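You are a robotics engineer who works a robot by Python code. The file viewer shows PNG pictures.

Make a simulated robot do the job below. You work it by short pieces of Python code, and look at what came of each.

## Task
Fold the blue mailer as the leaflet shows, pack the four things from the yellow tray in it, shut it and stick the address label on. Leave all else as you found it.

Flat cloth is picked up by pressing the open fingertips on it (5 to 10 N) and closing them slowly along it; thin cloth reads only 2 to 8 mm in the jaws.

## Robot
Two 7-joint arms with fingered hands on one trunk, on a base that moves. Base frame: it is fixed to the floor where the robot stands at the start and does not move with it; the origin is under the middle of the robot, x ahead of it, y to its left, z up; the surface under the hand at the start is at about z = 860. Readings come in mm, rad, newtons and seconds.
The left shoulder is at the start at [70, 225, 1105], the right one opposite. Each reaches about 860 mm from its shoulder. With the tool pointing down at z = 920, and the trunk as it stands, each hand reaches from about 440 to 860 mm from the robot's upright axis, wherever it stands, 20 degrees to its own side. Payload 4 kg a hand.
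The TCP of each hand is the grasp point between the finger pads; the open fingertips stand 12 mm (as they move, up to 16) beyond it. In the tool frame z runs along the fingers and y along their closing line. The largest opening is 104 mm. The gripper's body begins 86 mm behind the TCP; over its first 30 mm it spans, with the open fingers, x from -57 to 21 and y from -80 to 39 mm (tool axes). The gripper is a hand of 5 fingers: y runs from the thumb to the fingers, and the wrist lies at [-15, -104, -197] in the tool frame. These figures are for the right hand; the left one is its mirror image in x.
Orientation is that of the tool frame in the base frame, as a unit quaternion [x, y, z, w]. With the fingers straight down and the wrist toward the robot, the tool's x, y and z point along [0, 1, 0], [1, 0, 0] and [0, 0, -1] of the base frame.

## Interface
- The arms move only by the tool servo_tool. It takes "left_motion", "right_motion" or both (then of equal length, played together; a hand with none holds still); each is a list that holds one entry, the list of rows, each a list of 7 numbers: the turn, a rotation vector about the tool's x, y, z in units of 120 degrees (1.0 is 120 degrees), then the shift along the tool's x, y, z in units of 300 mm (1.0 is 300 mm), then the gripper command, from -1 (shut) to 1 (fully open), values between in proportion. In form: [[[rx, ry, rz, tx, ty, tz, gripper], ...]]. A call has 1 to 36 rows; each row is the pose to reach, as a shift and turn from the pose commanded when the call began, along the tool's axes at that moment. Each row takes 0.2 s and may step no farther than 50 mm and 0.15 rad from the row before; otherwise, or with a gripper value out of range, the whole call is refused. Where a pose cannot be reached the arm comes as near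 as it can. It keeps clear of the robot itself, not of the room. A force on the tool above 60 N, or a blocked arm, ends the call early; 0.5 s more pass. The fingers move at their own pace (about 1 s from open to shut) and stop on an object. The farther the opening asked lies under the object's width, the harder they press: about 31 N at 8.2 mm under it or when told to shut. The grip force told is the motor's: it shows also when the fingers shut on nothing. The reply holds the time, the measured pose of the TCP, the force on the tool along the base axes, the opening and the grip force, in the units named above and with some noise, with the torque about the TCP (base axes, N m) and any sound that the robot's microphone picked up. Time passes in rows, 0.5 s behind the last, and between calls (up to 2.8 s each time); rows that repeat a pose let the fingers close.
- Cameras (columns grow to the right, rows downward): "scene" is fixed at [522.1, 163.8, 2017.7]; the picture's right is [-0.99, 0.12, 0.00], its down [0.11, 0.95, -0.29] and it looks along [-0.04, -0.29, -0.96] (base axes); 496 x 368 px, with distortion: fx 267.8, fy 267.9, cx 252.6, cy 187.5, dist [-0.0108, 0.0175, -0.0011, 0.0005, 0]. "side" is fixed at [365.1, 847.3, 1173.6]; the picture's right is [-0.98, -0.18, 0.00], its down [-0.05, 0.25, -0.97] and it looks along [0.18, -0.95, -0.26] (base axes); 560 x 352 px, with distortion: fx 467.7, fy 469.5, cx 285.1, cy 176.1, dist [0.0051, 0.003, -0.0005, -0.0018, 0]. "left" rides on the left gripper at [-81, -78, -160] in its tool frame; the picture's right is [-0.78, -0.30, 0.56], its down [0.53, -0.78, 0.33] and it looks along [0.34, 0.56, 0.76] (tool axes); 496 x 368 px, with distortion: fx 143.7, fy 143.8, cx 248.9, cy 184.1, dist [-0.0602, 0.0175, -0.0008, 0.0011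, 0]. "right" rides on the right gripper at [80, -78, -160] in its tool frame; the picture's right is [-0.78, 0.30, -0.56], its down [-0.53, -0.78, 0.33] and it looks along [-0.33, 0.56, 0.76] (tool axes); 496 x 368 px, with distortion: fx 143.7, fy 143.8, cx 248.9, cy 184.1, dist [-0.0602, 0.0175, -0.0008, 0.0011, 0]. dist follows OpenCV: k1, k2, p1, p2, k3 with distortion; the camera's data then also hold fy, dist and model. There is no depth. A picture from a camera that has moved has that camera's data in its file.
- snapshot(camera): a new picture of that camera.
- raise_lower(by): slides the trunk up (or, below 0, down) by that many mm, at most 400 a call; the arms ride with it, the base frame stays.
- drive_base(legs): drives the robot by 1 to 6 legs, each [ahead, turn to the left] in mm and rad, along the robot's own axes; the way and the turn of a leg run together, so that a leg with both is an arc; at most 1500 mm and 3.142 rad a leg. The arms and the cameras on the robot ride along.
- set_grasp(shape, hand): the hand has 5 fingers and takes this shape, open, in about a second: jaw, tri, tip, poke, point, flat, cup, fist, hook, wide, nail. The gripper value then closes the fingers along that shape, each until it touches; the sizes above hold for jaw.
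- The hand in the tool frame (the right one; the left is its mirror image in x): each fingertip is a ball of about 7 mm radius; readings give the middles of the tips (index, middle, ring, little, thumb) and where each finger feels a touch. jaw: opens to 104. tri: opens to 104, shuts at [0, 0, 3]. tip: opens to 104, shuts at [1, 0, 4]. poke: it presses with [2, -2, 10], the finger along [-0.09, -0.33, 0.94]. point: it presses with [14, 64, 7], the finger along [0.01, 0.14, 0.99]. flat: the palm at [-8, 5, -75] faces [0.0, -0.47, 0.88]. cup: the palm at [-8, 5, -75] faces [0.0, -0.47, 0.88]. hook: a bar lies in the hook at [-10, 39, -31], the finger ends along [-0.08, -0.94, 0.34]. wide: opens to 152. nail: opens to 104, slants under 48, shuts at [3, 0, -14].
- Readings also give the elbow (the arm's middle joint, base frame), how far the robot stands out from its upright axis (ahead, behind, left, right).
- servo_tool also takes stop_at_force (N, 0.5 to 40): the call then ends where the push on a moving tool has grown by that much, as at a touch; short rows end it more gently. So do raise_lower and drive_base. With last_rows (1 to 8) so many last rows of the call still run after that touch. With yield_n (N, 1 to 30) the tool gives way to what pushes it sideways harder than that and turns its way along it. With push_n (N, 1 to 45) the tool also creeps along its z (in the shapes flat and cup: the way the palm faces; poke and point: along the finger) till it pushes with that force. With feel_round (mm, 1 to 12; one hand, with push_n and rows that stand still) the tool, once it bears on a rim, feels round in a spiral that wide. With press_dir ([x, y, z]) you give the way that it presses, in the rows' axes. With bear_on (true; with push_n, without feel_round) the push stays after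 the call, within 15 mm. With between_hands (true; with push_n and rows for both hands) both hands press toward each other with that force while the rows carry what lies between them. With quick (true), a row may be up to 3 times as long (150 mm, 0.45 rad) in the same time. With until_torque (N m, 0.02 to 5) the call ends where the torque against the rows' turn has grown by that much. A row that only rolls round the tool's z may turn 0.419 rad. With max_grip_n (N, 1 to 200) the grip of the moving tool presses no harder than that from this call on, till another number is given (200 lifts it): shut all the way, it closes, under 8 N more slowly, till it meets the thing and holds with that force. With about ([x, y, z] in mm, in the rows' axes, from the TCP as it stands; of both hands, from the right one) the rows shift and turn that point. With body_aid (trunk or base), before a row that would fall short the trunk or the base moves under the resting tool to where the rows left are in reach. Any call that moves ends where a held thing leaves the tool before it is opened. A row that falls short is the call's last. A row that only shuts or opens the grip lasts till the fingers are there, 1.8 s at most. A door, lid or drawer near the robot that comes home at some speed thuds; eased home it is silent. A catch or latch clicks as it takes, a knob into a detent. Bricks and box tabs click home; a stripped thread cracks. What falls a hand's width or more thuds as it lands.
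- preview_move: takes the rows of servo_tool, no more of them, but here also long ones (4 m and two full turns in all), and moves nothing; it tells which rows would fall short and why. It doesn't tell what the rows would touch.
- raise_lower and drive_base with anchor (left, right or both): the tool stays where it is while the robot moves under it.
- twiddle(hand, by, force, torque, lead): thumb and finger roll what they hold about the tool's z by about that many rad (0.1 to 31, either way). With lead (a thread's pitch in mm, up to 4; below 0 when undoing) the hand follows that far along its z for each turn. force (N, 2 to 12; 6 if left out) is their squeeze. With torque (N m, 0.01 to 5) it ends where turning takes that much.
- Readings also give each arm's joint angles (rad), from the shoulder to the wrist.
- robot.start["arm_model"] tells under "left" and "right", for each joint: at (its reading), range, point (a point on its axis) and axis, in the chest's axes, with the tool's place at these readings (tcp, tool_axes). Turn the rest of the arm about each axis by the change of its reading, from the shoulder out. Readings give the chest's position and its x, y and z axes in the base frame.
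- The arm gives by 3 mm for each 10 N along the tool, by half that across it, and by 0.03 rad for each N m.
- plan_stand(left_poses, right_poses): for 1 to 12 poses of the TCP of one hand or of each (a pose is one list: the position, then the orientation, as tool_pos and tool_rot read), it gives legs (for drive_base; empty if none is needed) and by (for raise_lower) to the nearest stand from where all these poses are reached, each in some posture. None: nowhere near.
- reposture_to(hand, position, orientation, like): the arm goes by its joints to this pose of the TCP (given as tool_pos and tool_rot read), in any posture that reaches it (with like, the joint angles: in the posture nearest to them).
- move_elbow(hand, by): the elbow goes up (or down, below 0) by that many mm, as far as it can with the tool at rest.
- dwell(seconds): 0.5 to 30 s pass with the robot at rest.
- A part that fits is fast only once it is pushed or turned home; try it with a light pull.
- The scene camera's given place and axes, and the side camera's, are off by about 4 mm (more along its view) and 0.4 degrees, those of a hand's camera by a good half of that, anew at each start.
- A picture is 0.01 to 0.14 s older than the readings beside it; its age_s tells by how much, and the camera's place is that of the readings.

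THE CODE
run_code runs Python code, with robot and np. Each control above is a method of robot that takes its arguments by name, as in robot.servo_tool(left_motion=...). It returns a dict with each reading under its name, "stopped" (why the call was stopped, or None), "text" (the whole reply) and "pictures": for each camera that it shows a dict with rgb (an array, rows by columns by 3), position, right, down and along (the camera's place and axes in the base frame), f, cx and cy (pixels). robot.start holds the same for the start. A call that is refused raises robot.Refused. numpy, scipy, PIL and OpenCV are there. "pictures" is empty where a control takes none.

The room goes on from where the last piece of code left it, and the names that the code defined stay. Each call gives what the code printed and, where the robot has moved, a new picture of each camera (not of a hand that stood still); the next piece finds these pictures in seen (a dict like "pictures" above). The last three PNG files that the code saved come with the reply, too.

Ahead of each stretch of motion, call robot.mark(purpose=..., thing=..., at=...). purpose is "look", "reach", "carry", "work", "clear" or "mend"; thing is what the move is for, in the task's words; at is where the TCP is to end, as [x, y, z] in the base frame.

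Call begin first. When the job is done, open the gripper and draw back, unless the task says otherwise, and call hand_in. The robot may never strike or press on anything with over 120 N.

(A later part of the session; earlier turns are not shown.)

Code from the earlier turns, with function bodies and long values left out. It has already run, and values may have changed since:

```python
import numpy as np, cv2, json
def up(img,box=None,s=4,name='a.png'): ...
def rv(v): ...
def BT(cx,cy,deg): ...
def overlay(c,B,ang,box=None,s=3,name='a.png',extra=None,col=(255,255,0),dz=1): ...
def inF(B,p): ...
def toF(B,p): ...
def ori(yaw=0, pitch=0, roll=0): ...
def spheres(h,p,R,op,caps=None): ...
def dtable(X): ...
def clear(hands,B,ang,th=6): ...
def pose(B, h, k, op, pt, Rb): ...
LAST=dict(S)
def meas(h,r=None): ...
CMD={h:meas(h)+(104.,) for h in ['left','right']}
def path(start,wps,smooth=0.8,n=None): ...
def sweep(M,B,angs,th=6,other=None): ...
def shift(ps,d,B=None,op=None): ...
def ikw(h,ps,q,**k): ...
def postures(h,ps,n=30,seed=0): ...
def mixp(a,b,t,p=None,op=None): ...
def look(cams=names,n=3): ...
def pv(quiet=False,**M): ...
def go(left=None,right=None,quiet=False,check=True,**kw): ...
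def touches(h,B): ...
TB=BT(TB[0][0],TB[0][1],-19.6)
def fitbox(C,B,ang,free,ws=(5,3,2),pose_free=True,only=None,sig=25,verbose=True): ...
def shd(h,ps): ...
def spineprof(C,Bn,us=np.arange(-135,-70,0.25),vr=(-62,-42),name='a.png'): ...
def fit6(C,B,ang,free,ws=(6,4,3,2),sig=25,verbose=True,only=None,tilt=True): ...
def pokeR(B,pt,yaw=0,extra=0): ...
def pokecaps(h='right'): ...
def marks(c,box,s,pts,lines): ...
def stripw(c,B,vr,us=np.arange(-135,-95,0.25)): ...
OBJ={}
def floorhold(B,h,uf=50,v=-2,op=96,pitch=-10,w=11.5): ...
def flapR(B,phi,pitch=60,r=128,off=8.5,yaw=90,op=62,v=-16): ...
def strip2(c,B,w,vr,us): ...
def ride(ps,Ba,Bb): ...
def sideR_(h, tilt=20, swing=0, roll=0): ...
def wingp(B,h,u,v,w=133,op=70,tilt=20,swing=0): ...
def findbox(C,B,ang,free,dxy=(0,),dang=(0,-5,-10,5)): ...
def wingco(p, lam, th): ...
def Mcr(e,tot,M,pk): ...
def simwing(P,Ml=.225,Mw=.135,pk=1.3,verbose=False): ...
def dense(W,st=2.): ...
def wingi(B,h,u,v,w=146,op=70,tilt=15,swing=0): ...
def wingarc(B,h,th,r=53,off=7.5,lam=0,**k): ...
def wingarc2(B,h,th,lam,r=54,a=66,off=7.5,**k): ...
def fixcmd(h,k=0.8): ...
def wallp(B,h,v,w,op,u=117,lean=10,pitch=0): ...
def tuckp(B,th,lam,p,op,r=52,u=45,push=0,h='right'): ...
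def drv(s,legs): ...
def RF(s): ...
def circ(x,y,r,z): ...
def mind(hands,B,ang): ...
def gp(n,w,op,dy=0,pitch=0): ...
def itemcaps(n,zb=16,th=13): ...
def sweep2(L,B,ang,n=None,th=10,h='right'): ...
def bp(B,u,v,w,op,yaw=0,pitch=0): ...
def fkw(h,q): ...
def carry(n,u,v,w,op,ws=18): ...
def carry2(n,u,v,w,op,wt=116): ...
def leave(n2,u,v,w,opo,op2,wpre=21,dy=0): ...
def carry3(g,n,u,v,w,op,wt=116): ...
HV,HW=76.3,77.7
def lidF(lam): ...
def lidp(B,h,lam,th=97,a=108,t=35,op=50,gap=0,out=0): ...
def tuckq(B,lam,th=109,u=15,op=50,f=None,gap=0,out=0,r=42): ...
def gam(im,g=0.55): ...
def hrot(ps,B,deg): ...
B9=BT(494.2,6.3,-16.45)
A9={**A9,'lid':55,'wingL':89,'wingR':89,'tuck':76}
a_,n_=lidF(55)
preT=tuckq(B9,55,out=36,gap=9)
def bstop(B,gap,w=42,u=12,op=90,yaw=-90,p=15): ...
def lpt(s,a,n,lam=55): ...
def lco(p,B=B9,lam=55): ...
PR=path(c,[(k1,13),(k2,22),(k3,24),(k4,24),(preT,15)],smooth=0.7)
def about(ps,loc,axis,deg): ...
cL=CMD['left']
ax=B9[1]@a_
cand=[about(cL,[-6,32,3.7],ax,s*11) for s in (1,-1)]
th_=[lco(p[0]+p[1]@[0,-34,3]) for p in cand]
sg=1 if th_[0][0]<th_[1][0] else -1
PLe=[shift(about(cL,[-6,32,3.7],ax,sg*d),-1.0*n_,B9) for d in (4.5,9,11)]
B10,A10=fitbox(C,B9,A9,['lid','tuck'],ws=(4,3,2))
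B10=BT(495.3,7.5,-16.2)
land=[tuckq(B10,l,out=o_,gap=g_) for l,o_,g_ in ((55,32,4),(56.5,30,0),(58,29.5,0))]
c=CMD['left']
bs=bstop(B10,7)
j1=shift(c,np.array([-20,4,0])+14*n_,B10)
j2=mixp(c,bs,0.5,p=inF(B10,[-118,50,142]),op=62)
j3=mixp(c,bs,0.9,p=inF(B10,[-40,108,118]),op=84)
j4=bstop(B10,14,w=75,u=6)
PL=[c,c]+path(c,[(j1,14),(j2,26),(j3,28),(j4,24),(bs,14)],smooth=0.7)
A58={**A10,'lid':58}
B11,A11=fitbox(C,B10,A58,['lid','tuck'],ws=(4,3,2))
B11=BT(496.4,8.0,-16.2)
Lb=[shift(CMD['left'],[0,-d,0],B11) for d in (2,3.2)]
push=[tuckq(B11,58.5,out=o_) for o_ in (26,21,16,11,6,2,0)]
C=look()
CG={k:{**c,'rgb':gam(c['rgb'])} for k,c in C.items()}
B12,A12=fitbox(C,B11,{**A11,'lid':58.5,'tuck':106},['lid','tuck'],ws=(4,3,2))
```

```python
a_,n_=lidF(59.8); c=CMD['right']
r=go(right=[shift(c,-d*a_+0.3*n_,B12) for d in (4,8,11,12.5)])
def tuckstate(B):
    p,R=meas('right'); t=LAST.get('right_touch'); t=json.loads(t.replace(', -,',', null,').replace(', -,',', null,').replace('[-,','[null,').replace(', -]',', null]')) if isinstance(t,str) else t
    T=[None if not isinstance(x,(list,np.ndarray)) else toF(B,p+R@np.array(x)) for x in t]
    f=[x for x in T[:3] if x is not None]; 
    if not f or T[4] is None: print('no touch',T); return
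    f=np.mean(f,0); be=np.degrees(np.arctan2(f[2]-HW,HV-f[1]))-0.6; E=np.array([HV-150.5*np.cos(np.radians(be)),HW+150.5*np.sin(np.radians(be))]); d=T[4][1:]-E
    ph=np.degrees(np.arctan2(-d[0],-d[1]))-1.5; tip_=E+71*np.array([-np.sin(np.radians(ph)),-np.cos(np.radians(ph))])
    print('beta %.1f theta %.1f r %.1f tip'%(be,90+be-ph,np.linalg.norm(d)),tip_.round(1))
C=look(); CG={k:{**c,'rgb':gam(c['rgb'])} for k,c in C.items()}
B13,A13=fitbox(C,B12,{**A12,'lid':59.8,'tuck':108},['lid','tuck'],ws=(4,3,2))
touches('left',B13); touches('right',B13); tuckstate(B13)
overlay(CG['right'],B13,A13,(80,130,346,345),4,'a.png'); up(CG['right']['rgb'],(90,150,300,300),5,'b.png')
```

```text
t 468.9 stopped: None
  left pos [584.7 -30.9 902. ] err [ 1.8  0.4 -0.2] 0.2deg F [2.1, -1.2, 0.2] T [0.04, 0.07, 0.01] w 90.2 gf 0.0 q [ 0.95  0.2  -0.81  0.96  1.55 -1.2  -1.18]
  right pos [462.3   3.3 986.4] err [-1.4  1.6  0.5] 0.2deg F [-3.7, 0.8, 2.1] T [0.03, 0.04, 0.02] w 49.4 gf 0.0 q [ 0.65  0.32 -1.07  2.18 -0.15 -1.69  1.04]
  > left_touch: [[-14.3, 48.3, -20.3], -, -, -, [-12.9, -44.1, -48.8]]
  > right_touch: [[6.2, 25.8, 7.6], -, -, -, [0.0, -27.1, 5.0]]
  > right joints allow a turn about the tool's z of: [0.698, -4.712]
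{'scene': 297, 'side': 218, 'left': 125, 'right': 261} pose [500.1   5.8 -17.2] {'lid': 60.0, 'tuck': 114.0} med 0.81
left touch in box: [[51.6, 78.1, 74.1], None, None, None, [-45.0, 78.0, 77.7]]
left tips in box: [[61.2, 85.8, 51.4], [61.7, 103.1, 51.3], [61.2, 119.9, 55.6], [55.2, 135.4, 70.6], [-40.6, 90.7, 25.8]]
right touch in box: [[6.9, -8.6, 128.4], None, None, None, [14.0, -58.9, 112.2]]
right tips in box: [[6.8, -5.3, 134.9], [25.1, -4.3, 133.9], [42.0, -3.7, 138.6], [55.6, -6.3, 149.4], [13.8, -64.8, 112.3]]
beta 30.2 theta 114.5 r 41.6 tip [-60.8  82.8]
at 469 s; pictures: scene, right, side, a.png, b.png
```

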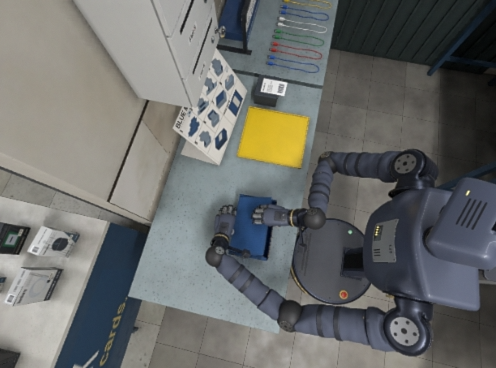

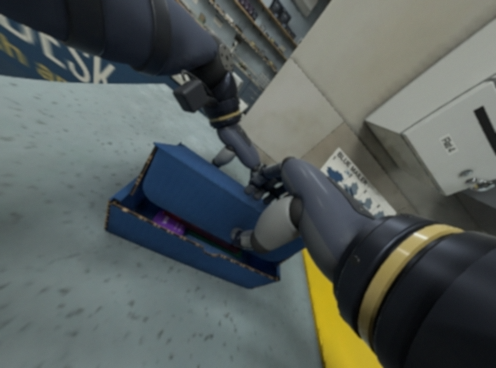

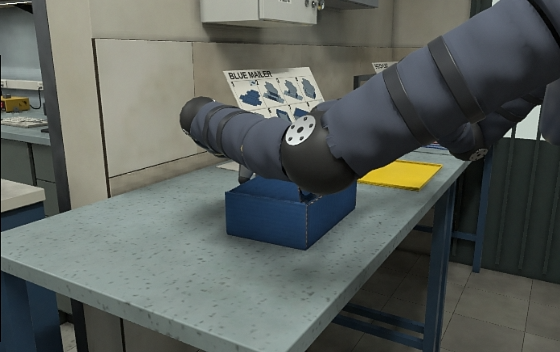

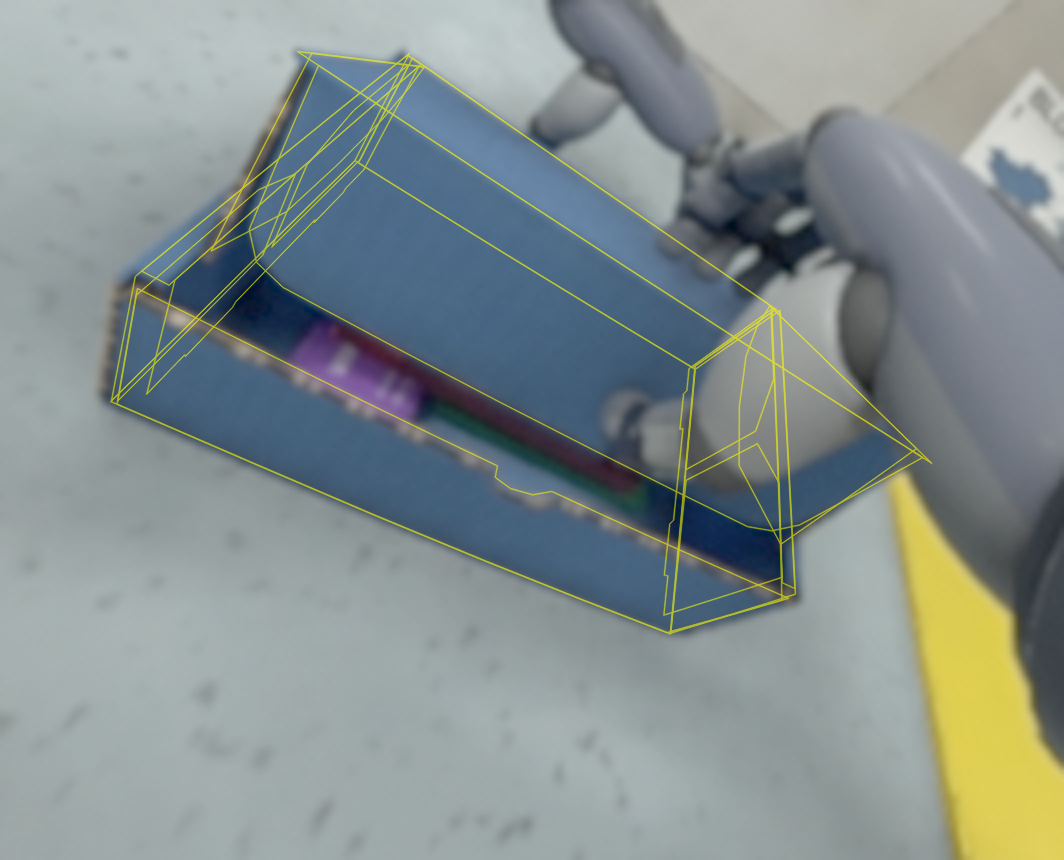

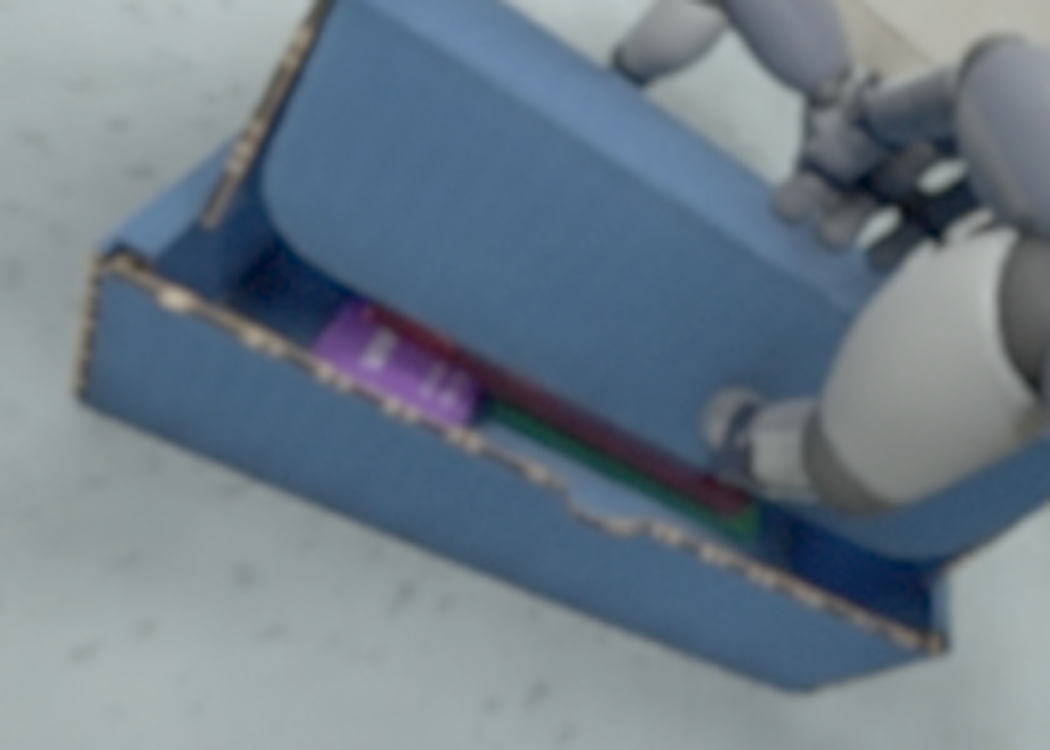

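```python
B13=BT(500.4,5.7,-17.2); c=CMD['right']
f0=c[0]+c[1]@np.array([-2.5,32.3,4.1])
def fingers_at(dlam,op,da=0):
    R_=rv(B13[1][:,0]*np.radians(dlam)); p0=inF(B13,[0,HV,HW]); A_,_=lidF(59.8+dlam); f=p0+R_@(f0-p0)+B13[1]@A_*da
    return (f-c[1]@np.array([-2.5,op/2+7.3,4.1-0.6*(op-50)/54]),c[1],op)
L=[fingers_at(d,o_,da) for d,o_,da in ((2.2,50,0.5),(4.5,50,1.5),(6.8,50,2.5),(7.2,58,2.5),(7.6,68,2.5),(9,78,2.5),(12,88,2.5),(15,88,2.5),(18,88,2.5),(21,88,2.5),(24,88,2.5))]
for p,d in zip(L,(2.2,4.5,6.8,7.2,7.6,9,12,15,18,21,24)):
    print(d,[x for x in clear({'right':p,'left':CMD['left']},B13,{**A13,'lid':59.8+d,'tuck':95},12) if x[0]!='l' and 'lid' not in x and 'tuck' not in x],toF(B13,p[0]+p[1]@[0,-p[2]/2-7.3,3]).round())
r=go(right=L,stop_at_force=10)
C=look(); CG={k:{**c_,'rgb':gam(c_['rgb'])} for k,c_ in C.items()}
B14,A14=fitbox(C,B13,{**A13,'lid':83.5,'tuck':95},['lid'],ws=(4,3,2))
touches('left',B14); touches('right',B14)
up(CG['right']['rgb'],(70,120,330,330),4,'b.png'); overlay(CG['side'],B14,A14,(210,150,380,260),6,'c.png');
```

```text
2.2 [] [ 15. -66. 109.]
4.5 [] [ 15. -69. 106.]
6.8 [] [ 15. -71. 103.]
7.2 [] [ 15. -79.  99.]
7.6 [] [ 15. -89.  95.]
9 [] [ 16. -99.  89.]
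12 [] [  16. -111.   81.]
15 [] [  16. -113.   76.]
18 [] [  16. -114.   71.]
21 [] [  16. -116.   66.]
24 [] [  16. -117.   61.]
t 471.9 stopped: None
  left pos [584.9 -30.6 901.5] err [ 2.   0.7 -0.7] 0.3deg F [-0.4, -0.7, 0.0] T [0.02, 0.0, 0.0] w 91.9 gf 0.1 q [ 0.95  0.2  -0.81  0.96  1.55 -1.2  -1.18]
  right pos [431.   13.9 942.6] err [1.8 1.9 0.3] 0.4deg F [2.0, -0.9, 2.2] T [-0.01, -0.15, 0.01] w 88.6 gf 0.0 q [ 0.54  0.36 -1.17  2.21 -0.28 -1.65  1.12]
  > right_touch: [[6.3, 46.5, 9.4], [-11.7, 50.8, 12.0], -, -, -]
  > right joints allow a turn about the tool's z of: [0.873, -5.061]
{'scene': 255, 'side': 256, 'left': 153, 'right': 222} pose [498.8   6.6 -17.7] {'lid': 83.0} med 0.81
left tips in box: [[57.6, 89.0, 47.4], [60.9, 105.0, 50.8], [60.3, 121.8, 55.1], [54.2, 137.2, 70.2], [-41.3, 92.0, 25.3]]
right touch in box: [[6.2, -20.3, 90.6], [24.0, -14.8, 89.6], None, None, None]
right tips in box: [[6.8, -18.9, 97.2], [23.6, -17.9, 97.4], [39.8, -17.6, 100.6], [55.4, -24.1, 115.2], [15.6, -114.7, 59.9]]
at 472 s; pictures: scene, right, side, b.png, c.png
```

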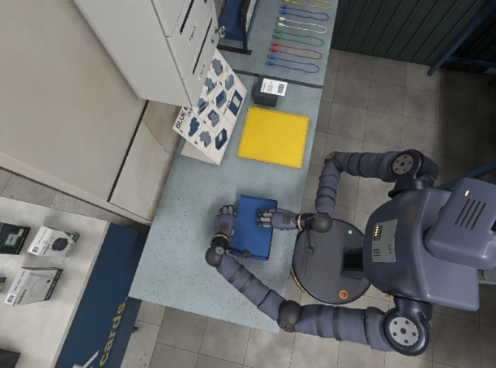

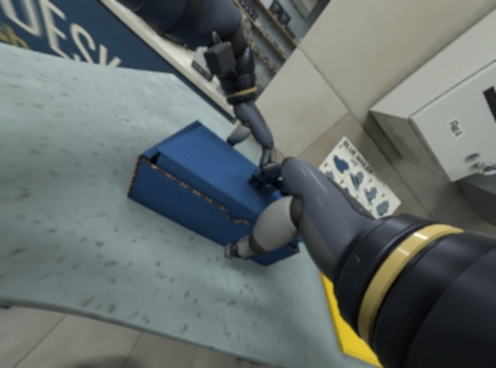

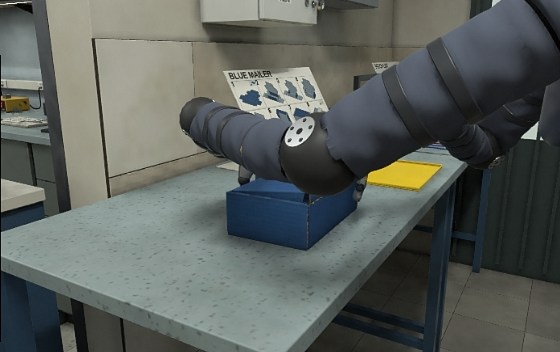

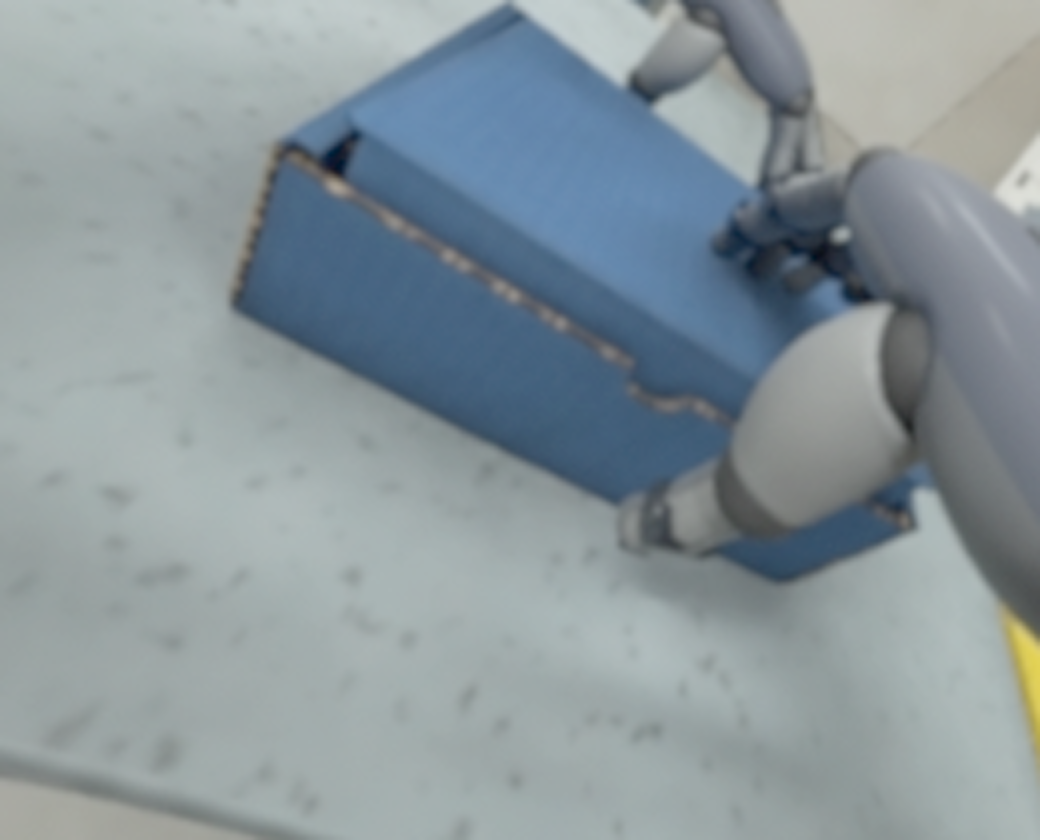

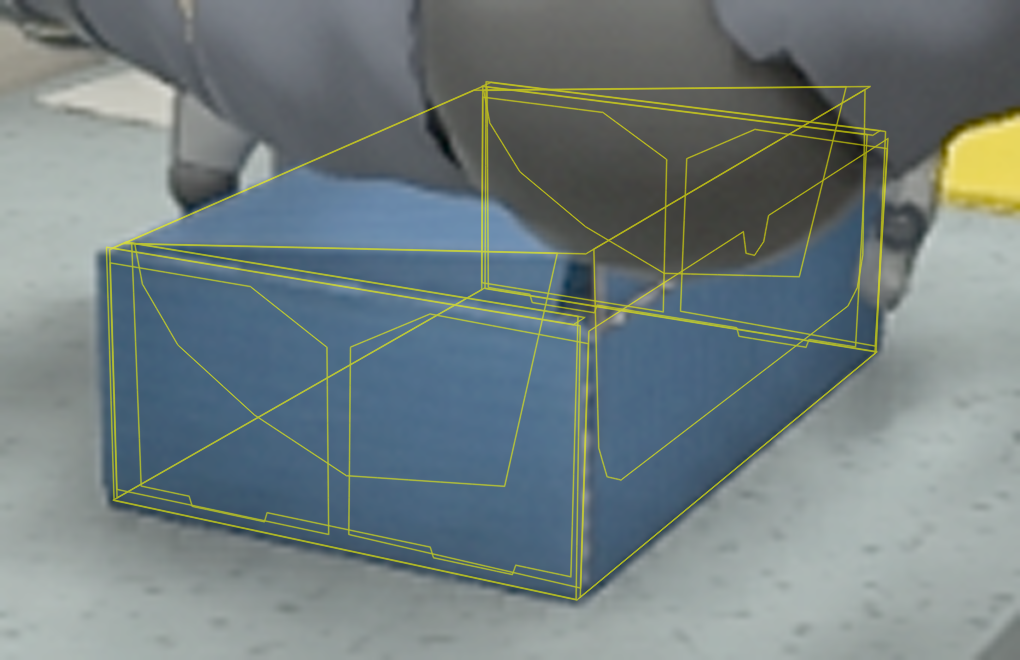

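```python
c=CMD['right']
robot.mark(purpose='work',thing='press the lid shut',at=(c[0]+[0,0,-16]).tolist())
r=go(right=[shift(c,[0,-0.05*d,-d],B14) for d in (3,6,9,11,13,15,17,19,20.5)],stop_at_force=9)
C=look(); CG={k:{**c_,'rgb':gam(c_['rgb'])} for k,c_ in C.items()}
B15,A15=fitbox(C,B14,{**A14,'lid':90,'tuck':90},['lid'],ws=(4,3,2))
touches('right',B15)
up(CG['right']['rgb'],(70,100,330,330),4,'b.png'); up(CG['side']['rgb'],(210,150,380,260),6,'c.png');
```

```text
t 474.5 stopped: stopped in row 9 (right hand): the force on the tool changed by as much as was asked; the commanded pose now lies on the row's line, as far along as the tool got
  left pos [584.3 -30.6 901.9] err [ 1.4  0.7 -0.3] 0.3deg F [0.2, -0.6, 0.2] T [0.02, 0.0, 0.01] w 91.9 gf 0.0 q [ 0.95  0.2  -0.81  0.96  1.55 -1.2  -1.18]
  right pos [428.2  14.3 929.5] err [-0.4  0.   1.2] 0.0deg F [-1.1, -0.4, 4.1] T [-0.12, -0.17, -0.02] w 87.2 gf 0.0 q [ 0.52  0.38 -1.2   2.19 -0.33 -1.62  1.16]
  > right_touch: [-, [-12.1, 52.1, 12.3], -, -, -]
  > right joints allow a turn about the tool's z of: [0.873, -5.236]
  > stopped in row 9 (right hand): the force on the tool changed by as much as was asked; the commanded pose now lies on the row's line, as far along as the tool got
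{'scene': 280, 'side': 212, 'left': 188, 'right': 236} pose [498.3   7.  -17.5] {'lid': 91.3} med 0.81
right touch in box: [None, [24.9, -15.8, 77.5], None, None, None]
right tips in box: [[6.4, -21.2, 86.3], [24.1, -20.4, 85.0], [40.4, -20.1, 88.2], [55.9, -26.8, 102.7], [15.9, -116.6, 46.1]]
at 474 s; pictures: scene, right, side, b.png, c.png
```

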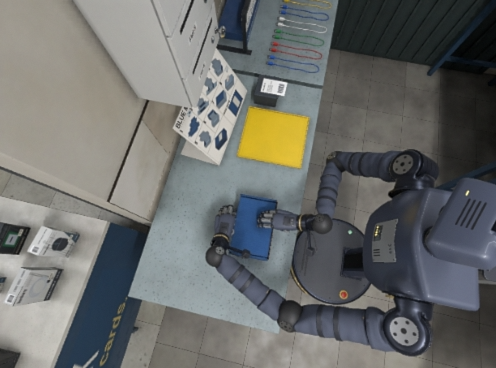

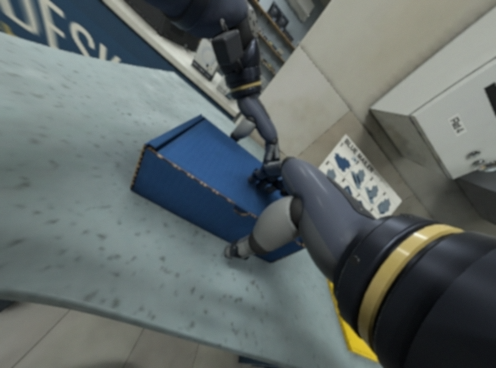

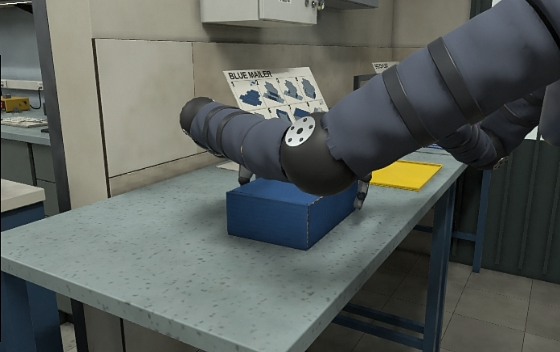

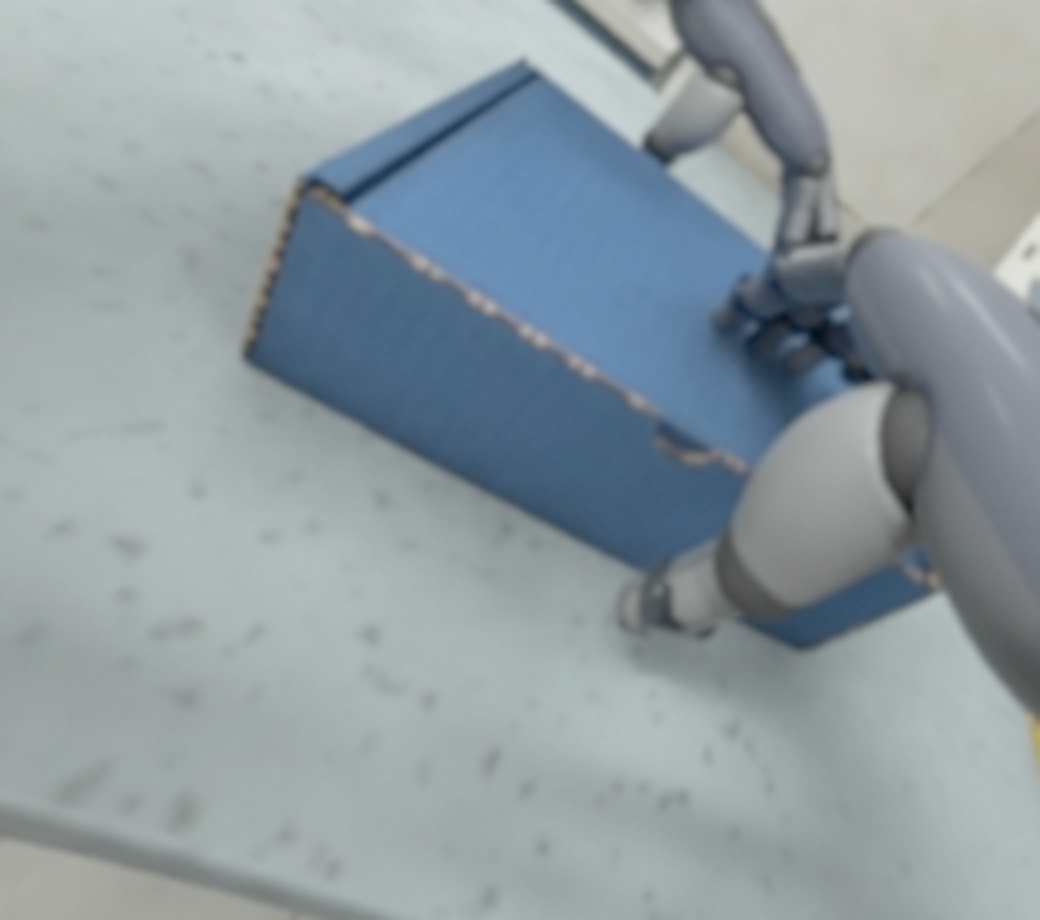

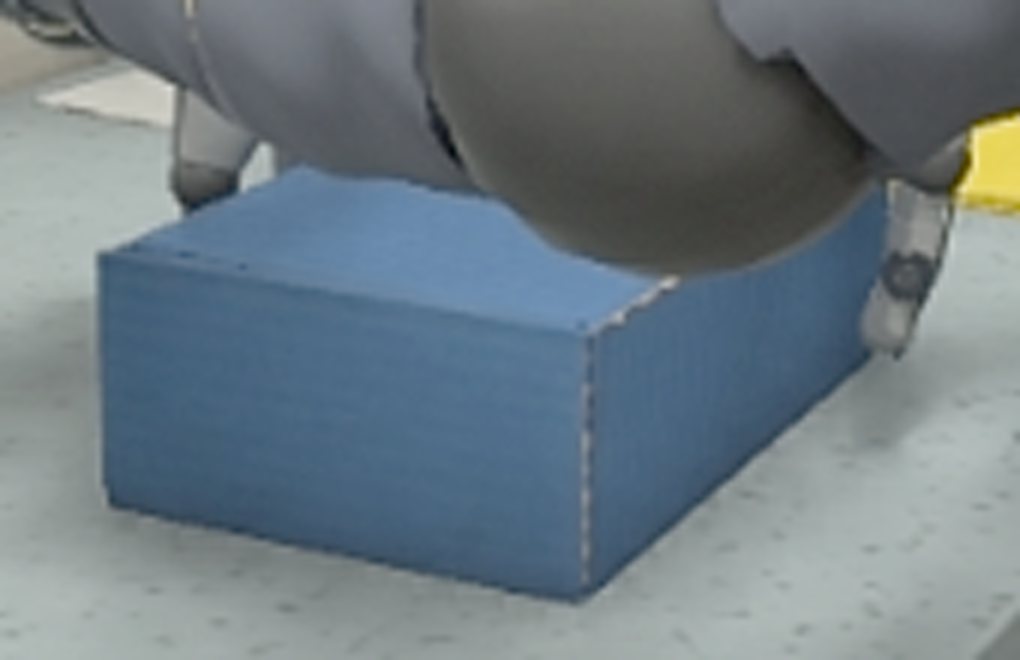

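```python
print(toF(TB,OBJ['label']),toF(TB,OBJ['block']))
LB=np.array([1044.,177.,74.5])   # middle of the label's near edge (table frame)
def labp(da,dw=0,op=36,p=70,yaw=0): return pose(TB,'right',[-2.5,0,3.5],op,(LB[0],LB[1]+da,LB[2]+dw),ori(yaw,p))
for p in (66,70,73):
    ps=labp(14,p=p); X,r,nm=spheres('right',*ps); d=dtable(X)-r; j=d.argmin(); print(p,nm[j],d[j].round(1),round(shd('right',ps)))
c=CMD['right']
k1=shift(c,[0,-6,30],B15)
pre=labp(-45,6)
k2=mixp(c,pre,0.25,p=inF(B15,[150,-80,135]),op=70)
k3=mixp(c,pre,0.8,p=inF(TB,[930,105,120]),op=44)
PR=path(c,[(k1,12),(k2,36),(k3,42),(pre,26)],smooth=0.7)
print(len(PR),[round(shd('right',p)) for p in PR]); sweep2(PR,B15,{**A15,'lid':90},None,8)
print([round((dtable(spheres('right',*p)[0])-spheres('right',*p)[1]).min()) for p in PR])
print(pv(right=PR+[labp(-15,3),labp(14)]))
postures('right',labp(14),n=20)
```

```text
[[1083.58  293.31   75.77]
 [1082.44  176.1    76.62]
 [1005.39  177.52   74.69]
 [1004.28  291.29   74.49]] [[988.98 318.21  71.8 ]
 [991.22 208.54  71.44]
 [984.66 316.74   5.48]
 [987.06 207.62   5.66]]
66 wrist 28.1 601
70 wrist 14.1 610
73 wrist 3.9 617
23 [328, 322, 313, 297, 276, 257, 242, 234, 234, 243, 259, 281, 306, 336, 367, 401, 436, 467, 495, 523, 551, 575, 586]
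0 [ 14. -70.  73.] ['m2-lid 2']
[44, 54, 65, 74, 82, 89, 97, 99, 98, 96, 94, 92, 91, 89, 88, 87, 85, 80, 73, 66, 57, 44, 38]
25 rows; ['right hand would fall short: row 8, 9, 10, 17, 18, 19, 20, 21, 22, 23, 24, 25 (row 8: joint 4 at its end (1 is at the shoulder); short by 22.0 mm and 0.035 rad; another posture of the arm reaches the last pose; with body_aid the robot looks for a place from which the rows are in reach)']
False
[ 0.13  0.69  0.59  0.75 -0.56  1.03  1.06] margin 0.71 elbow [ -26. -280.  999.]
[ 0.04  0.97 -0.13  0.75  0.42  1.01  0.7 ] margin 0.71 elbow [ -65. -322. 1055.]
[ 0.3   0.56  0.99  0.75 -1.11  1.18  1.21] margin 0.71 elbow [  21. -265.  986.]
[ 0.47  0.49  1.33  0.75  1.58 -1.34 -1.89] margin 0.66 elbow [  65. -263.  993.]
[ 0.7   1.2  -1.77  0.75 -1.59 -1.34 -2.68] margin 0.32 elbow [ -19. -369. 1134.]
at 474 s; pictures: scene, side
```

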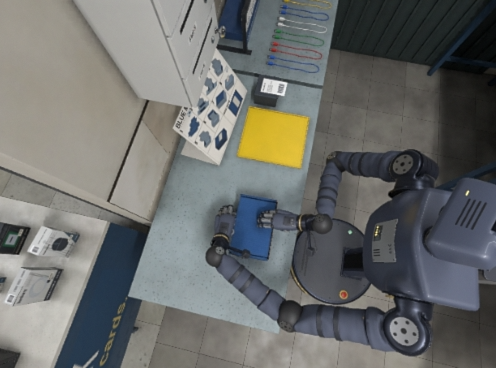

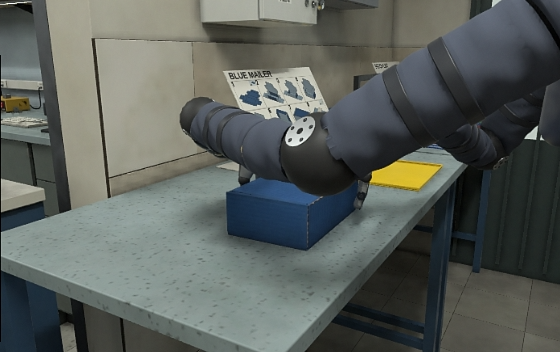

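```python
def simik(h,L,q=None,center=0.01):
    q=np.array(LAST[h+'_joint angles']) if q is None else q; out=[]
    for ps in L:
        q,ep,mg,el=ikw(h,ps,q,center=center,it=30); out.append(q); print(q.round(2),'%.1f'%ep,round(shd(h,ps)),el.round())
    return out
place=pose(B15,'right',[-2.5,0,3.5],0,(19,-44,114),ori(0,70))
postures('right',place,n=20)
q0=np.array(LAST['right_joint angles'])
for seed in ([0.04,0.97,-0.13,0.75,0.42,1.01,0.7],[0.13,0.69,0.59,0.75,-0.56,1.03,1.06]):
  pre=labp(-50,12)
  qa,_,_,_=ikw('right',k1,q0,center=0); q1,ep,mg,el=ikw('right',pre,seed,center=0); print(qa.round(2),q1.round(2))
  for t in np.linspace(0,1,9):
    p,R,pts=fkw('right',qa+(q1-qa)*t); X,r,nm=spheres('right',p,R,87); Xt=toF(TB,X); j=(Xt[:,2]-r).argmin()
    print('  ',toF(TB,p).round(),'low',nm[j],(Xt[j]-[0,0,r[j]]).round(),'elbow',pts[3].round(),clear({'right':(p,R,87)},B15,{**A15,'lid':90},10))
```

```text
[-0.15  0.14 -0.77  1.93 -1.84 -0.75  1.66] margin 0.54 elbow [-45. -77. 915.]
[ 0.63  0.44 -1.65  1.93 -1.27 -1.6   1.67] margin 0.41 elbow [ 128. -231.  994.]
[-0.34 -0.12 -0.52  1.93  0.83  0.44 -1.19] margin 0.28 elbow [-75.  20. 929.]
[-0.46 -0.38 -0.34  1.93 -0.08  0.32 -0.42] margin 0.02 elbow [-74. 103. 962.]
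[ 0.55  0.36 -1.18  2.25 -0.29 -1.7   1.11] [-0.36  1.03  0.08  0.99  0.58  1.01  0.62]
   [393. 110.  98.] low t2 [395.  63.  70.] elbow [ 128. -206.  978.] []
   [413. 151.  40.] low t2 [418. 103.  14.] elbow [  88. -222.  971.] ['r.t2-front -3', 'r.m1-lid -9', 'r.t2-tuck -0']
   [456. 182. -17.] low t2 [462. 134. -41.] elbow [  48. -236.  969.] ['r.t1-base -8', 'r.palm-front -13', 'r.palm-lid -16', 'r.palm-tuck -14', 'r.palm-efR -15', 'r.r0-ebR -8', 'r.palm-wingR -13', 'r.palm-sideR -16', 'r.palm-spineR -13', 'r.palm-innerR -13', 'r.t1-TABLE -23']
   [521. 203. -62.] low t2 [526. 155. -87.] elbow [   8. -250.  974.] ['r.t0-TABLE -30']
   [609. 215. -88.] low t2 [ 610.  168. -117.] elbow [ -29. -263.  985.] ['r.t0-TABLE -29']
   [714. 215. -90.] low t2 [ 711.  172. -124.] elbow [ -63. -276. 1002.] ['r.flange-TABLE -44']
   [830. 202. -61.] low t2 [ 824.  164. -103.] elbow [ -92. -289. 1024.] ['r.flange-TABLE -40']
   [945. 171.  -0.] low t2 [939. 144. -51.] elbow [-116. -301. 1050.] ['r.t1-TABLE -25']
   [1041.  124.   88.] low wrist [1056.  -97.   15.] elbow [-133. -313. 1078.] []
[ 0.55  0.36 -1.18  2.25 -0.29 -1.7   1.11] [-0.12  0.65  0.71  0.99 -0.5   0.99  1.14]
   [393. 110.  98.] low t2 [395.  63.  70.] elbow [ 128. -206.  978.] []
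   [422. 196. 100.] low t2 [420. 152.  66.] elbow [ 104. -213.  971.] ['r.t2-lid -6']
   [486. 270.  98.] low t2 [480. 229.  59.] elbow [  78. -219.  965.] ['r.t2-lid -8', 'r.t2-ebR 2', 'r.t2-wingR -6', 'r.t1-sideR 2', 'r.t2-spineR -4', 'r.t2-innerR -4']
   [577. 319.  92.] low t2 [568. 283.  48.] elbow [  51. -225.  963.] []
   [683. 338.  83.] low t2 [673. 306.  36.] elbow [  23. -231.  963.] []
   [792. 324.  76.] low t2 [783. 296.  25.] elbow [  -5. -237.  965.] []
   [894. 280.  73.] low t2 [887. 256.  20.] elbow [ -33. -243.  970.] []
   [979. 211.  76.] low t2 [975. 191.  21.] elbow [ -60. -248.  978.] []
   [1041.  124.   88.] low wrist [1056.  -97.   15.] elbow [ -87. -252.  989.] []
at 474 s; pictures: none, as the robot has not moved
```

```python
c=CMD['right']
def tp(b,a,w,p,op,yaw=0): return pose(TB,'right',[-2.5,0,3.5],op,(b,a,w),ori(yaw,p))
pre=labp(-42,4)
k1=shift(c,[4,-4,24],B15)
k2=pose(B15,'right',None,80,(150,-70,98),ori(0,38))
PR=path(c,[(k1,12),(k2,36),(tp(760,165,100,40,60),42),(tp(950,135,92,56,42),42),(pre,26)],smooth=0.7)
print(len(PR)); sweep2(PR,B15,{**A15,'lid':90},None,8)
print([round((dtable(spheres('right',*p)[0])-spheres('right',*p)[1]).min()) for p in PR])
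qs=simik('right',PR+[labp(-15,3),labp(14)])
print(pv(right=PR+[labp(-15,3),labp(14)]))
```

```text
21
0 [ 15. -69.  73.] ['m2-lid 3']
[44, 54, 61, 62, 60, 60, 60, 62, 64, 65, 67, 68, 67, 65, 63, 62, 59, 55, 52, 41, 35]
[ 0.47  0.36 -1.15  2.2  -0.35 -1.6   1.1 ] 0.0 327 [ 107. -200.  966.]
[ 0.43  0.34 -1.09  2.22 -0.36 -1.61  1.03] 0.0 320 [ 100. -191.  958.]
[ 0.37  0.36 -1.03  2.27 -0.39 -1.58  0.98] 0.0 308 [  82. -191.  952.]
[ 0.29  0.44 -0.97  2.33 -0.45 -1.48  0.98] 0.0 292 [  49. -209.  953.]
[ 0.2   0.56 -0.91  2.37 -0.5  -1.35  1.03] 0.0 279 [  10. -234.  963.]
[ 0.11  0.69 -0.83  2.39 -0.55 -1.22  1.11] 0.0 272 [ -26. -258.  981.]
[ 0.04  0.82 -0.75  2.4  -0.56 -1.11  1.21] 0.0 271 [ -55. -284. 1007.]
[-0.02  0.95 -0.65  2.38 -0.53 -1.02  1.32] 0.0 275 [ -77. -309. 1041.]
[-0.09  1.09 -0.55  2.35 -0.52 -0.92  1.45] 0.0 284 [ -94. -330. 1079.]
[-0.18  1.21 -0.44  2.3  -0.54 -0.83  1.6 ] 0.0 298 [-107. -345. 1117.]
[-0.3   1.33 -0.33  2.23 -0.6  -0.74  1.8 ] 0.0 317 [-113. -357. 1156.]
[-0.49  1.47 -0.2   2.15 -0.77 -0.72  2.09] 0.0 339 [-110. -367. 1200.]
[-0.4   1.65 -0.44  2.06 -1.   -0.83  2.49] 0.0 363 [ -88. -377. 1251.]
[-0.29  1.68 -0.63  1.96 -1.19 -0.9   2.72] 0.0 391 [ -88. -376. 1262.]
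[-0.23  1.68 -0.75  1.83 -1.35 -0.97  2.91] 0.0 422 [ -92. -375. 1261.]
[-0.15  1.65 -0.86  1.68 -1.47 -1.03  3.  ] 2.6 456 [ -97. -374. 1251.]
[-0.12  1.6  -0.91  1.53 -1.57 -1.1   3.  ] 7.5 489 [ -99. -373. 1234.]
[-0.06  1.53 -0.95  1.38 -1.65 -1.16  3.  ] 11.3 519 [-101. -372. 1211.]
[ 0.1   1.45 -1.1   1.22 -1.7  -1.23  3.  ] 15.0 549 [ -95. -370. 1188.]
[ 0.27  1.39 -1.29  1.06 -1.7  -1.32  3.  ] 18.4 575 [ -82. -370. 1168.]
[ 0.37  1.35 -1.41  0.97 -1.68 -1.37  3.  ] 20.1 588 [ -73. -369. 1159.]
[ 0.51  1.3  -1.53  0.9  -1.67 -1.33  3.  ] 21.0 598 [ -54. -370. 1150.]
[ 0.63  1.23 -1.63  0.79 -1.67 -1.3   3.  ] 22.3 610 [ -31. -370. 1138.]
23 rows; ['right hand would fall short: row 16, 17, 18, 19, 20, 21, 22, 23 (row 16: joint 7 at its end (1 is at the shoulder); short by 11.0 mm and 0.017 rad; another posture of the arm reaches the last pose; with body_aid the robot looks for a place from which the rows are in reach)']
False
at 474 s; pictures: scene, side
```

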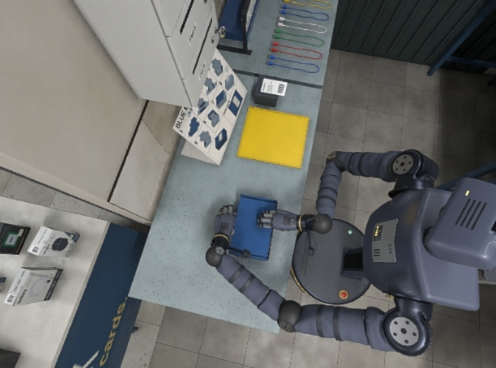

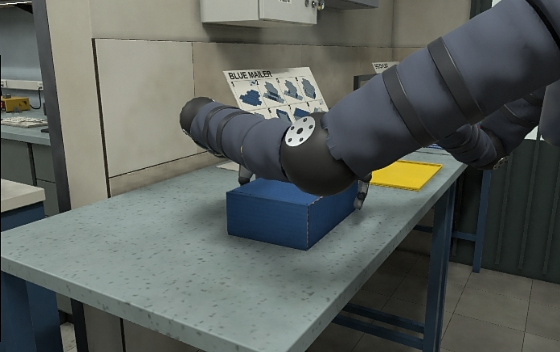

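```python
import io,contextlib
def pvq(**M):
    with contextlib.redirect_stdout(io.StringIO()) as f: ok=pv(**M)
    return ok,f.getvalue()[:170]
def mk(p2,p3,p4,a3,y3,w3=100):
    k2=pose(B15,'right',None,80,(150,-60,104),ori(y3*0.4,p2))
    return path(c,[(k1,12),(k2,36),(tp(740,a3,w3,p3,60,y3),42),(tp(930,0.4*a3+75,92,p4,42,y3*0.5),42),(pre,26)],smooth=0.7)
for args in [(20,10,30,200,0),(25,20,40,210,0),(20,15,35,220,15),(30,30,45,220,20),(45,60,68,160,0),(45,65,70,170,-25),(50,70,70,180,-40),(20,5,25,230,0)]:
    L=mk(*args); print(args,len(L),min(round(shd('right',p)) for p in L),pvq(right=L+[labp(-15,3),labp(14)]))
```

```text
(20, 10, 30, 200, 0) 23 274 (False, "25 rows; ['right hand would fall short: row 18, 19, 20, 21, 22, 23, 24, 25 (row 18: joint 7 at its end (1 is at the shoulder); short by 21.0 mm and 0.105 rad; another pos")
(25, 20, 40, 210, 0) 22 271 (False, "24 rows; ['right hand would fall short: row 17, 18, 19, 20, 21, 22, 23, 24 (row 17: joint 7 at its end (1 is at the shoulder); short by 12.0 mm and 0.035 rad; another pos")
(20, 15, 35, 220, 15) 23 273 (True, "25 rows; ['every row is in reach']\n")
(30, 30, 45, 220, 20) 22 270 (True, "24 rows; ['every row is in reach']\n")
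(45, 60, 68, 160, 0) 22 283 (False, "24 rows; ['right hand would fall short: row 17, 18, 19, 20, 21, 22, 23, 24 (row 17: joint 7 at its end (1 is at the shoulder); short by 32.0 mm and 0.017 rad; another pos")
(45, 65, 70, 170, -25) 22 292 (False, "24 rows; ['right hand would fall short: row 19, 20, 21, 22, 23, 24 (row 19: joint 7 at its end (1 is at the shoulder); short by 25.0 mm and 0.052 rad; another posture of ")
(50, 70, 70, 180, -40) 23 302 (False, "25 rows; ['right hand would fall short: row 20, 21, 22, 23, 24, 25 (row 20: joint 7 at its end (1 is at the shoulder); short by 8.0 mm and 0.017 rad; another posture of t")
(20, 5, 25, 230, 0) 24 275 (True, "26 rows; ['every row is in reach']\n")
at 474 s; pictures: scene, side
```

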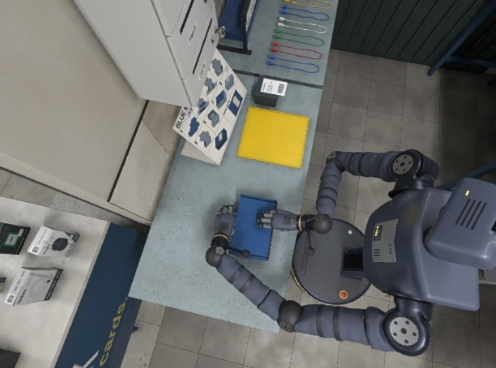

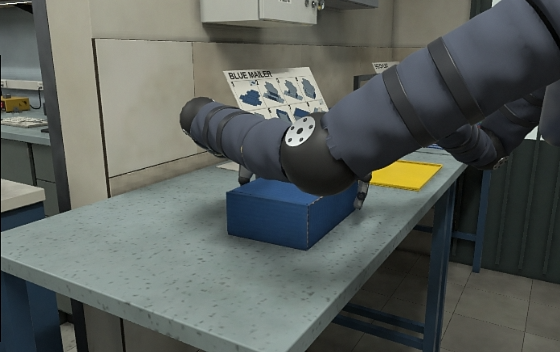

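```python
def dbox(X,lo,hi):
    Y=toF(TB,X); q=np.maximum(np.array(lo)-Y,Y-np.array(hi)); return np.linalg.norm(np.maximum(q,0),axis=1)+np.minimum(q.max(1),0)
def dclear(ps):
    X,r,nm=spheres('right',*ps); o=[]
    for n,d in (('tab',dtable(X)-r),('blk',dbox(X,(985,208,0),(1105,320,73))-r),('lab',dbox(X,(1004,176,73),(1084,294,76))-r),('tray',dbox(X,(690,33,0),(962,339,12))-r)):
        j=d.argmin(); o.append('%s:%s %.0f'%(n,nm[j],d[j]))
    return o
L=mk(25,18,36,225,22)
sweep2(L,B15,{**A15,'lid':90},None,8)
for p in L[12:]+[labp(-15,3),labp(14),labp(14,op=0)]: print(toF(TB,p[0]).round(),dclear(p))
qs=simik('right',L+[labp(14)])
g=labp(14,op=0); hov=shift(place,[0,0,25])
for pm,ym in ((70,0),(55,0),(45,10),(35,15)):
    Lr=path(g,[(shift(g,[0,-15,35],TB),15),(tp(900,170,150,0.5*(70+pm),0,ym*0.7),40),(tp(650,190,165,pm,0,ym),42),(hov,36),(place,12)],smooth=0.7)
    idx=L[::2]+[L[-1],g]+Lr
    print(pm,ym,len(idx),min(round(shd('right',p)) for p in Lr),pvq(right=idx))
```

```text
0 [ 15. -69.  73.] ['m2-lid 2']
[767. 213. 102.] ['tab:t2 79', 'blk:l2 189', 'lab:palm 198', 'tray:t2 67']
[805. 202. 100.] ['tab:t2 76', 'blk:l2 150', 'lab:l2 167', 'tray:t2 64']
[844. 189.  99.] ['tab:t2 73', 'blk:l2 112', 'lab:l2 128', 'tray:t2 61']
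[883. 177.  97.] ['tab:t2 71', 'blk:l2 77', 'lab:l2 91', 'tray:t2 59']
[919. 166.  95.] ['tab:t2 68', 'blk:r2 53', 'lab:l2 60', 'tray:t2 56']
[946. 158.  92.] ['tab:t2 64', 'blk:r2 41', 'lab:r2 42', 'tray:t2 52']
[969. 151.  89.] ['tab:t2 59', 'blk:m2 42', 'lab:r2 29', 'tray:t2 48']
[991. 145.  86.] ['tab:t2 55', 'blk:m2 47', 'lab:m2 25', 'tray:t2 52']
[1013.  139.   83.] ['tab:t2 51', 'blk:m2 54', 'lab:m2 28', 'tray:t2 62']
[1032.  134.   81.] ['tab:flange 43', 'blk:m2 60', 'lab:m2 31', 'tray:t0 73']
[1042.  132.   80.] ['tab:flange 35', 'blk:m2 63', 'lab:m2 34', 'tray:cam 77']
[1042.  159.   79.] ['tab:flange 26', 'blk:m2 39', 'lab:m2 18', 'tray:cam 54']
[1042.  188.   76.] ['tab:wrist 14', 'blk:m2 19', 'lab:m2 15', 'tray:cam 33']
[1042.  188.   76.] ['tab:wrist 14', 'blk:m2 9', 'lab:i2 -2', 'tray:cam 33']
[ 0.47  0.36 -1.15  2.2  -0.35 -1.6   1.1 ] 0.0 327 [ 107. -200.  966.]
[ 0.43  0.34 -1.09  2.22 -0.36 -1.61  1.03] 0.0 320 [ 100. -191.  958.]
[ 0.39  0.35 -1.02  2.27 -0.35 -1.58  0.97] 0.0 308 [  87. -192.  954.]
[ 0.34  0.44 -0.94  2.32 -0.29 -1.51  0.93] 0.0 292 [  64. -215.  959.]
[ 0.3   0.57 -0.85  2.37 -0.19 -1.4   0.92] 0.0 278 [  36. -246.  974.]
[ 0.27  0.72 -0.76  2.4  -0.09 -1.28  0.92] 0.0 271 [   8. -279.  998.]
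[ 0.25  0.87 -0.68  2.39  0.04 -1.13  0.93] 0.0 274 [ -17. -311. 1030.]
[ 0.25  1.01 -0.62  2.33  0.19 -0.97  0.92] 0.0 290 [ -34. -336. 1068.]
[ 0.27  1.14 -0.59  2.24  0.35 -0.81  0.87] 0.0 314 [ -47. -354. 1104.]
[ 0.31  1.24 -0.61  2.14  0.53 -0.65  0.76] 0.0 344 [ -54. -366. 1135.]
[ 0.4   1.31 -0.68  2.01  0.78 -0.52  0.56] 0.0 376 [ -56. -373. 1160.]
[ 0.49  1.36 -0.76  1.89  1.07 -0.42  0.29] 0.0 407 [ -58. -377. 1176.]
[ 0.48  1.43 -0.8   1.83  1.29 -0.29  0.09] 0.0 423 [ -71. -377. 1197.]
[ 0.4   1.53 -0.83  1.79  1.71 -0.1  -0.3 ] 0.0 432 [ -88. -376. 1222.]
[ 0.65  1.6  -1.19  1.74  0.71  0.13  0.74] 0.0 443 [-100. -373. 1240.]
[ 0.65  1.64 -1.27  1.67  0.94  0.3   0.53] 0.0 459 [-108. -371. 1249.]
[ 0.61  1.65 -1.31  1.59  1.04  0.47  0.47] 0.0 477 [-111. -370. 1252.]
[ 0.56  1.64 -1.36  1.5   1.16  0.66  0.39] 0.0 495 [-108. -371. 1247.]
[ 0.5   1.6  -1.39  1.41  1.25  0.85  0.33] 0.0 513 [-102. -373. 1235.]
[ 0.44  1.54 -1.39  1.3   1.33  1.03  0.32] 0.0 533 [ -95. -374. 1216.]
[ 0.37  1.46 -1.37  1.16  1.38  1.19  0.33] 0.0 556 [ -86. -373. 1192.]
[ 0.31  1.38 -1.32  1.02  1.41  1.3   0.37] 0.0 578 [ -79. -370. 1165.]
[ 0.26  1.33 -1.26  0.94  1.41  1.35  0.4 ] 0.0 588 [ -76. -366. 1149.]
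[ 0.39  1.19 -1.19  0.75  1.25  1.22  0.48] 0.0 610 [ -43. -360. 1116.]
70 0 37 335 (True, "37 rows; ['every row is in reach']\n")
55 0 37 301 (True, "37 rows; ['every row is in reach']\n")
45 10 37 290 (True, "37 rows; ['every row is in reach']\n")
35 15 37 282 (False, '37 rows; ["right hand would fall short: row 32 (row 32: the arm would meet the robot\'s body; short by 24.0 mm and 0.052 rad; another posture of the arm reaches the last p')
at 474 s; pictures: scene, side
```

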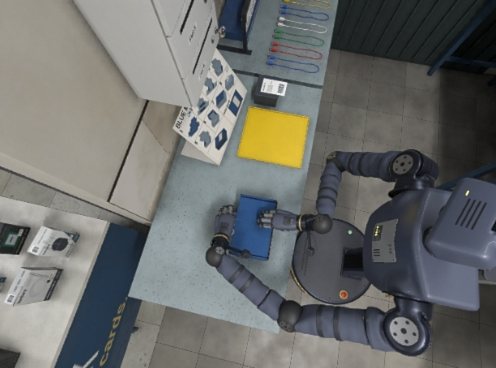

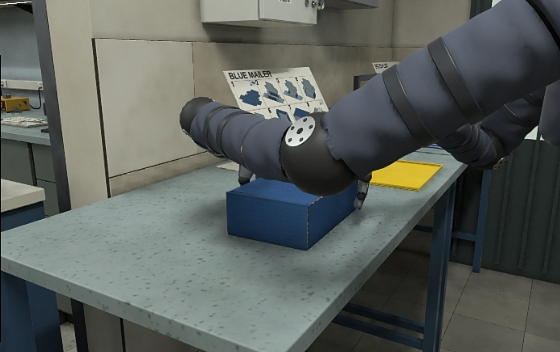

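```python
robot.mark(purpose='reach',thing='address label',at=labp(14)[0].tolist())
r=go(right=L)
C=look(); CG={k:{**c_,'rgb':gam(c_['rgb'])} for k,c_ in C.items()}
B16,A16=fitbox(C,B15,{**A15,'lid':89,'tuck':90},['lid'],ws=(4,3,2))
up(C['right']['rgb'],(150,110,330,290),5,'b.png'); up(CG['side']['rgb'],(210,150,380,260),6,'c.png'); up(CG['left']['rgb'],None,2,'a.png')
```

```text
t 481.3 stopped: None
  left pos [584.9 -30.8 901.5] err [ 2.   0.5 -0.7] 0.3deg F [-0.6, 0.0, 0.8] T [0.01, 0.02, -0.03] w 91.9 gf 0.0 q [ 0.95  0.2  -0.81  0.96  1.55 -1.2  -1.18]
  right pos [ 224.3 -605.8  938. ] err [-1.3 -3.4 -1.7] 1.2deg F [-0.3, 0.1, 0.2] T [0.03, 0.01, 0.01] w 35.2 gf 0.0 q [ 0.03  0.57  0.9   0.96  2.28 -1.09 -1.87]
  > right joints allow a turn about the tool's z of: [1.571, -1.396]
{'scene': 322, 'side': 227, 'left': 210} pose [497.8   6.6 -17.5] {'lid': 89.3} med 0.92
at 481 s; pictures: scene, right, side, b.png, c.png, a.png
```

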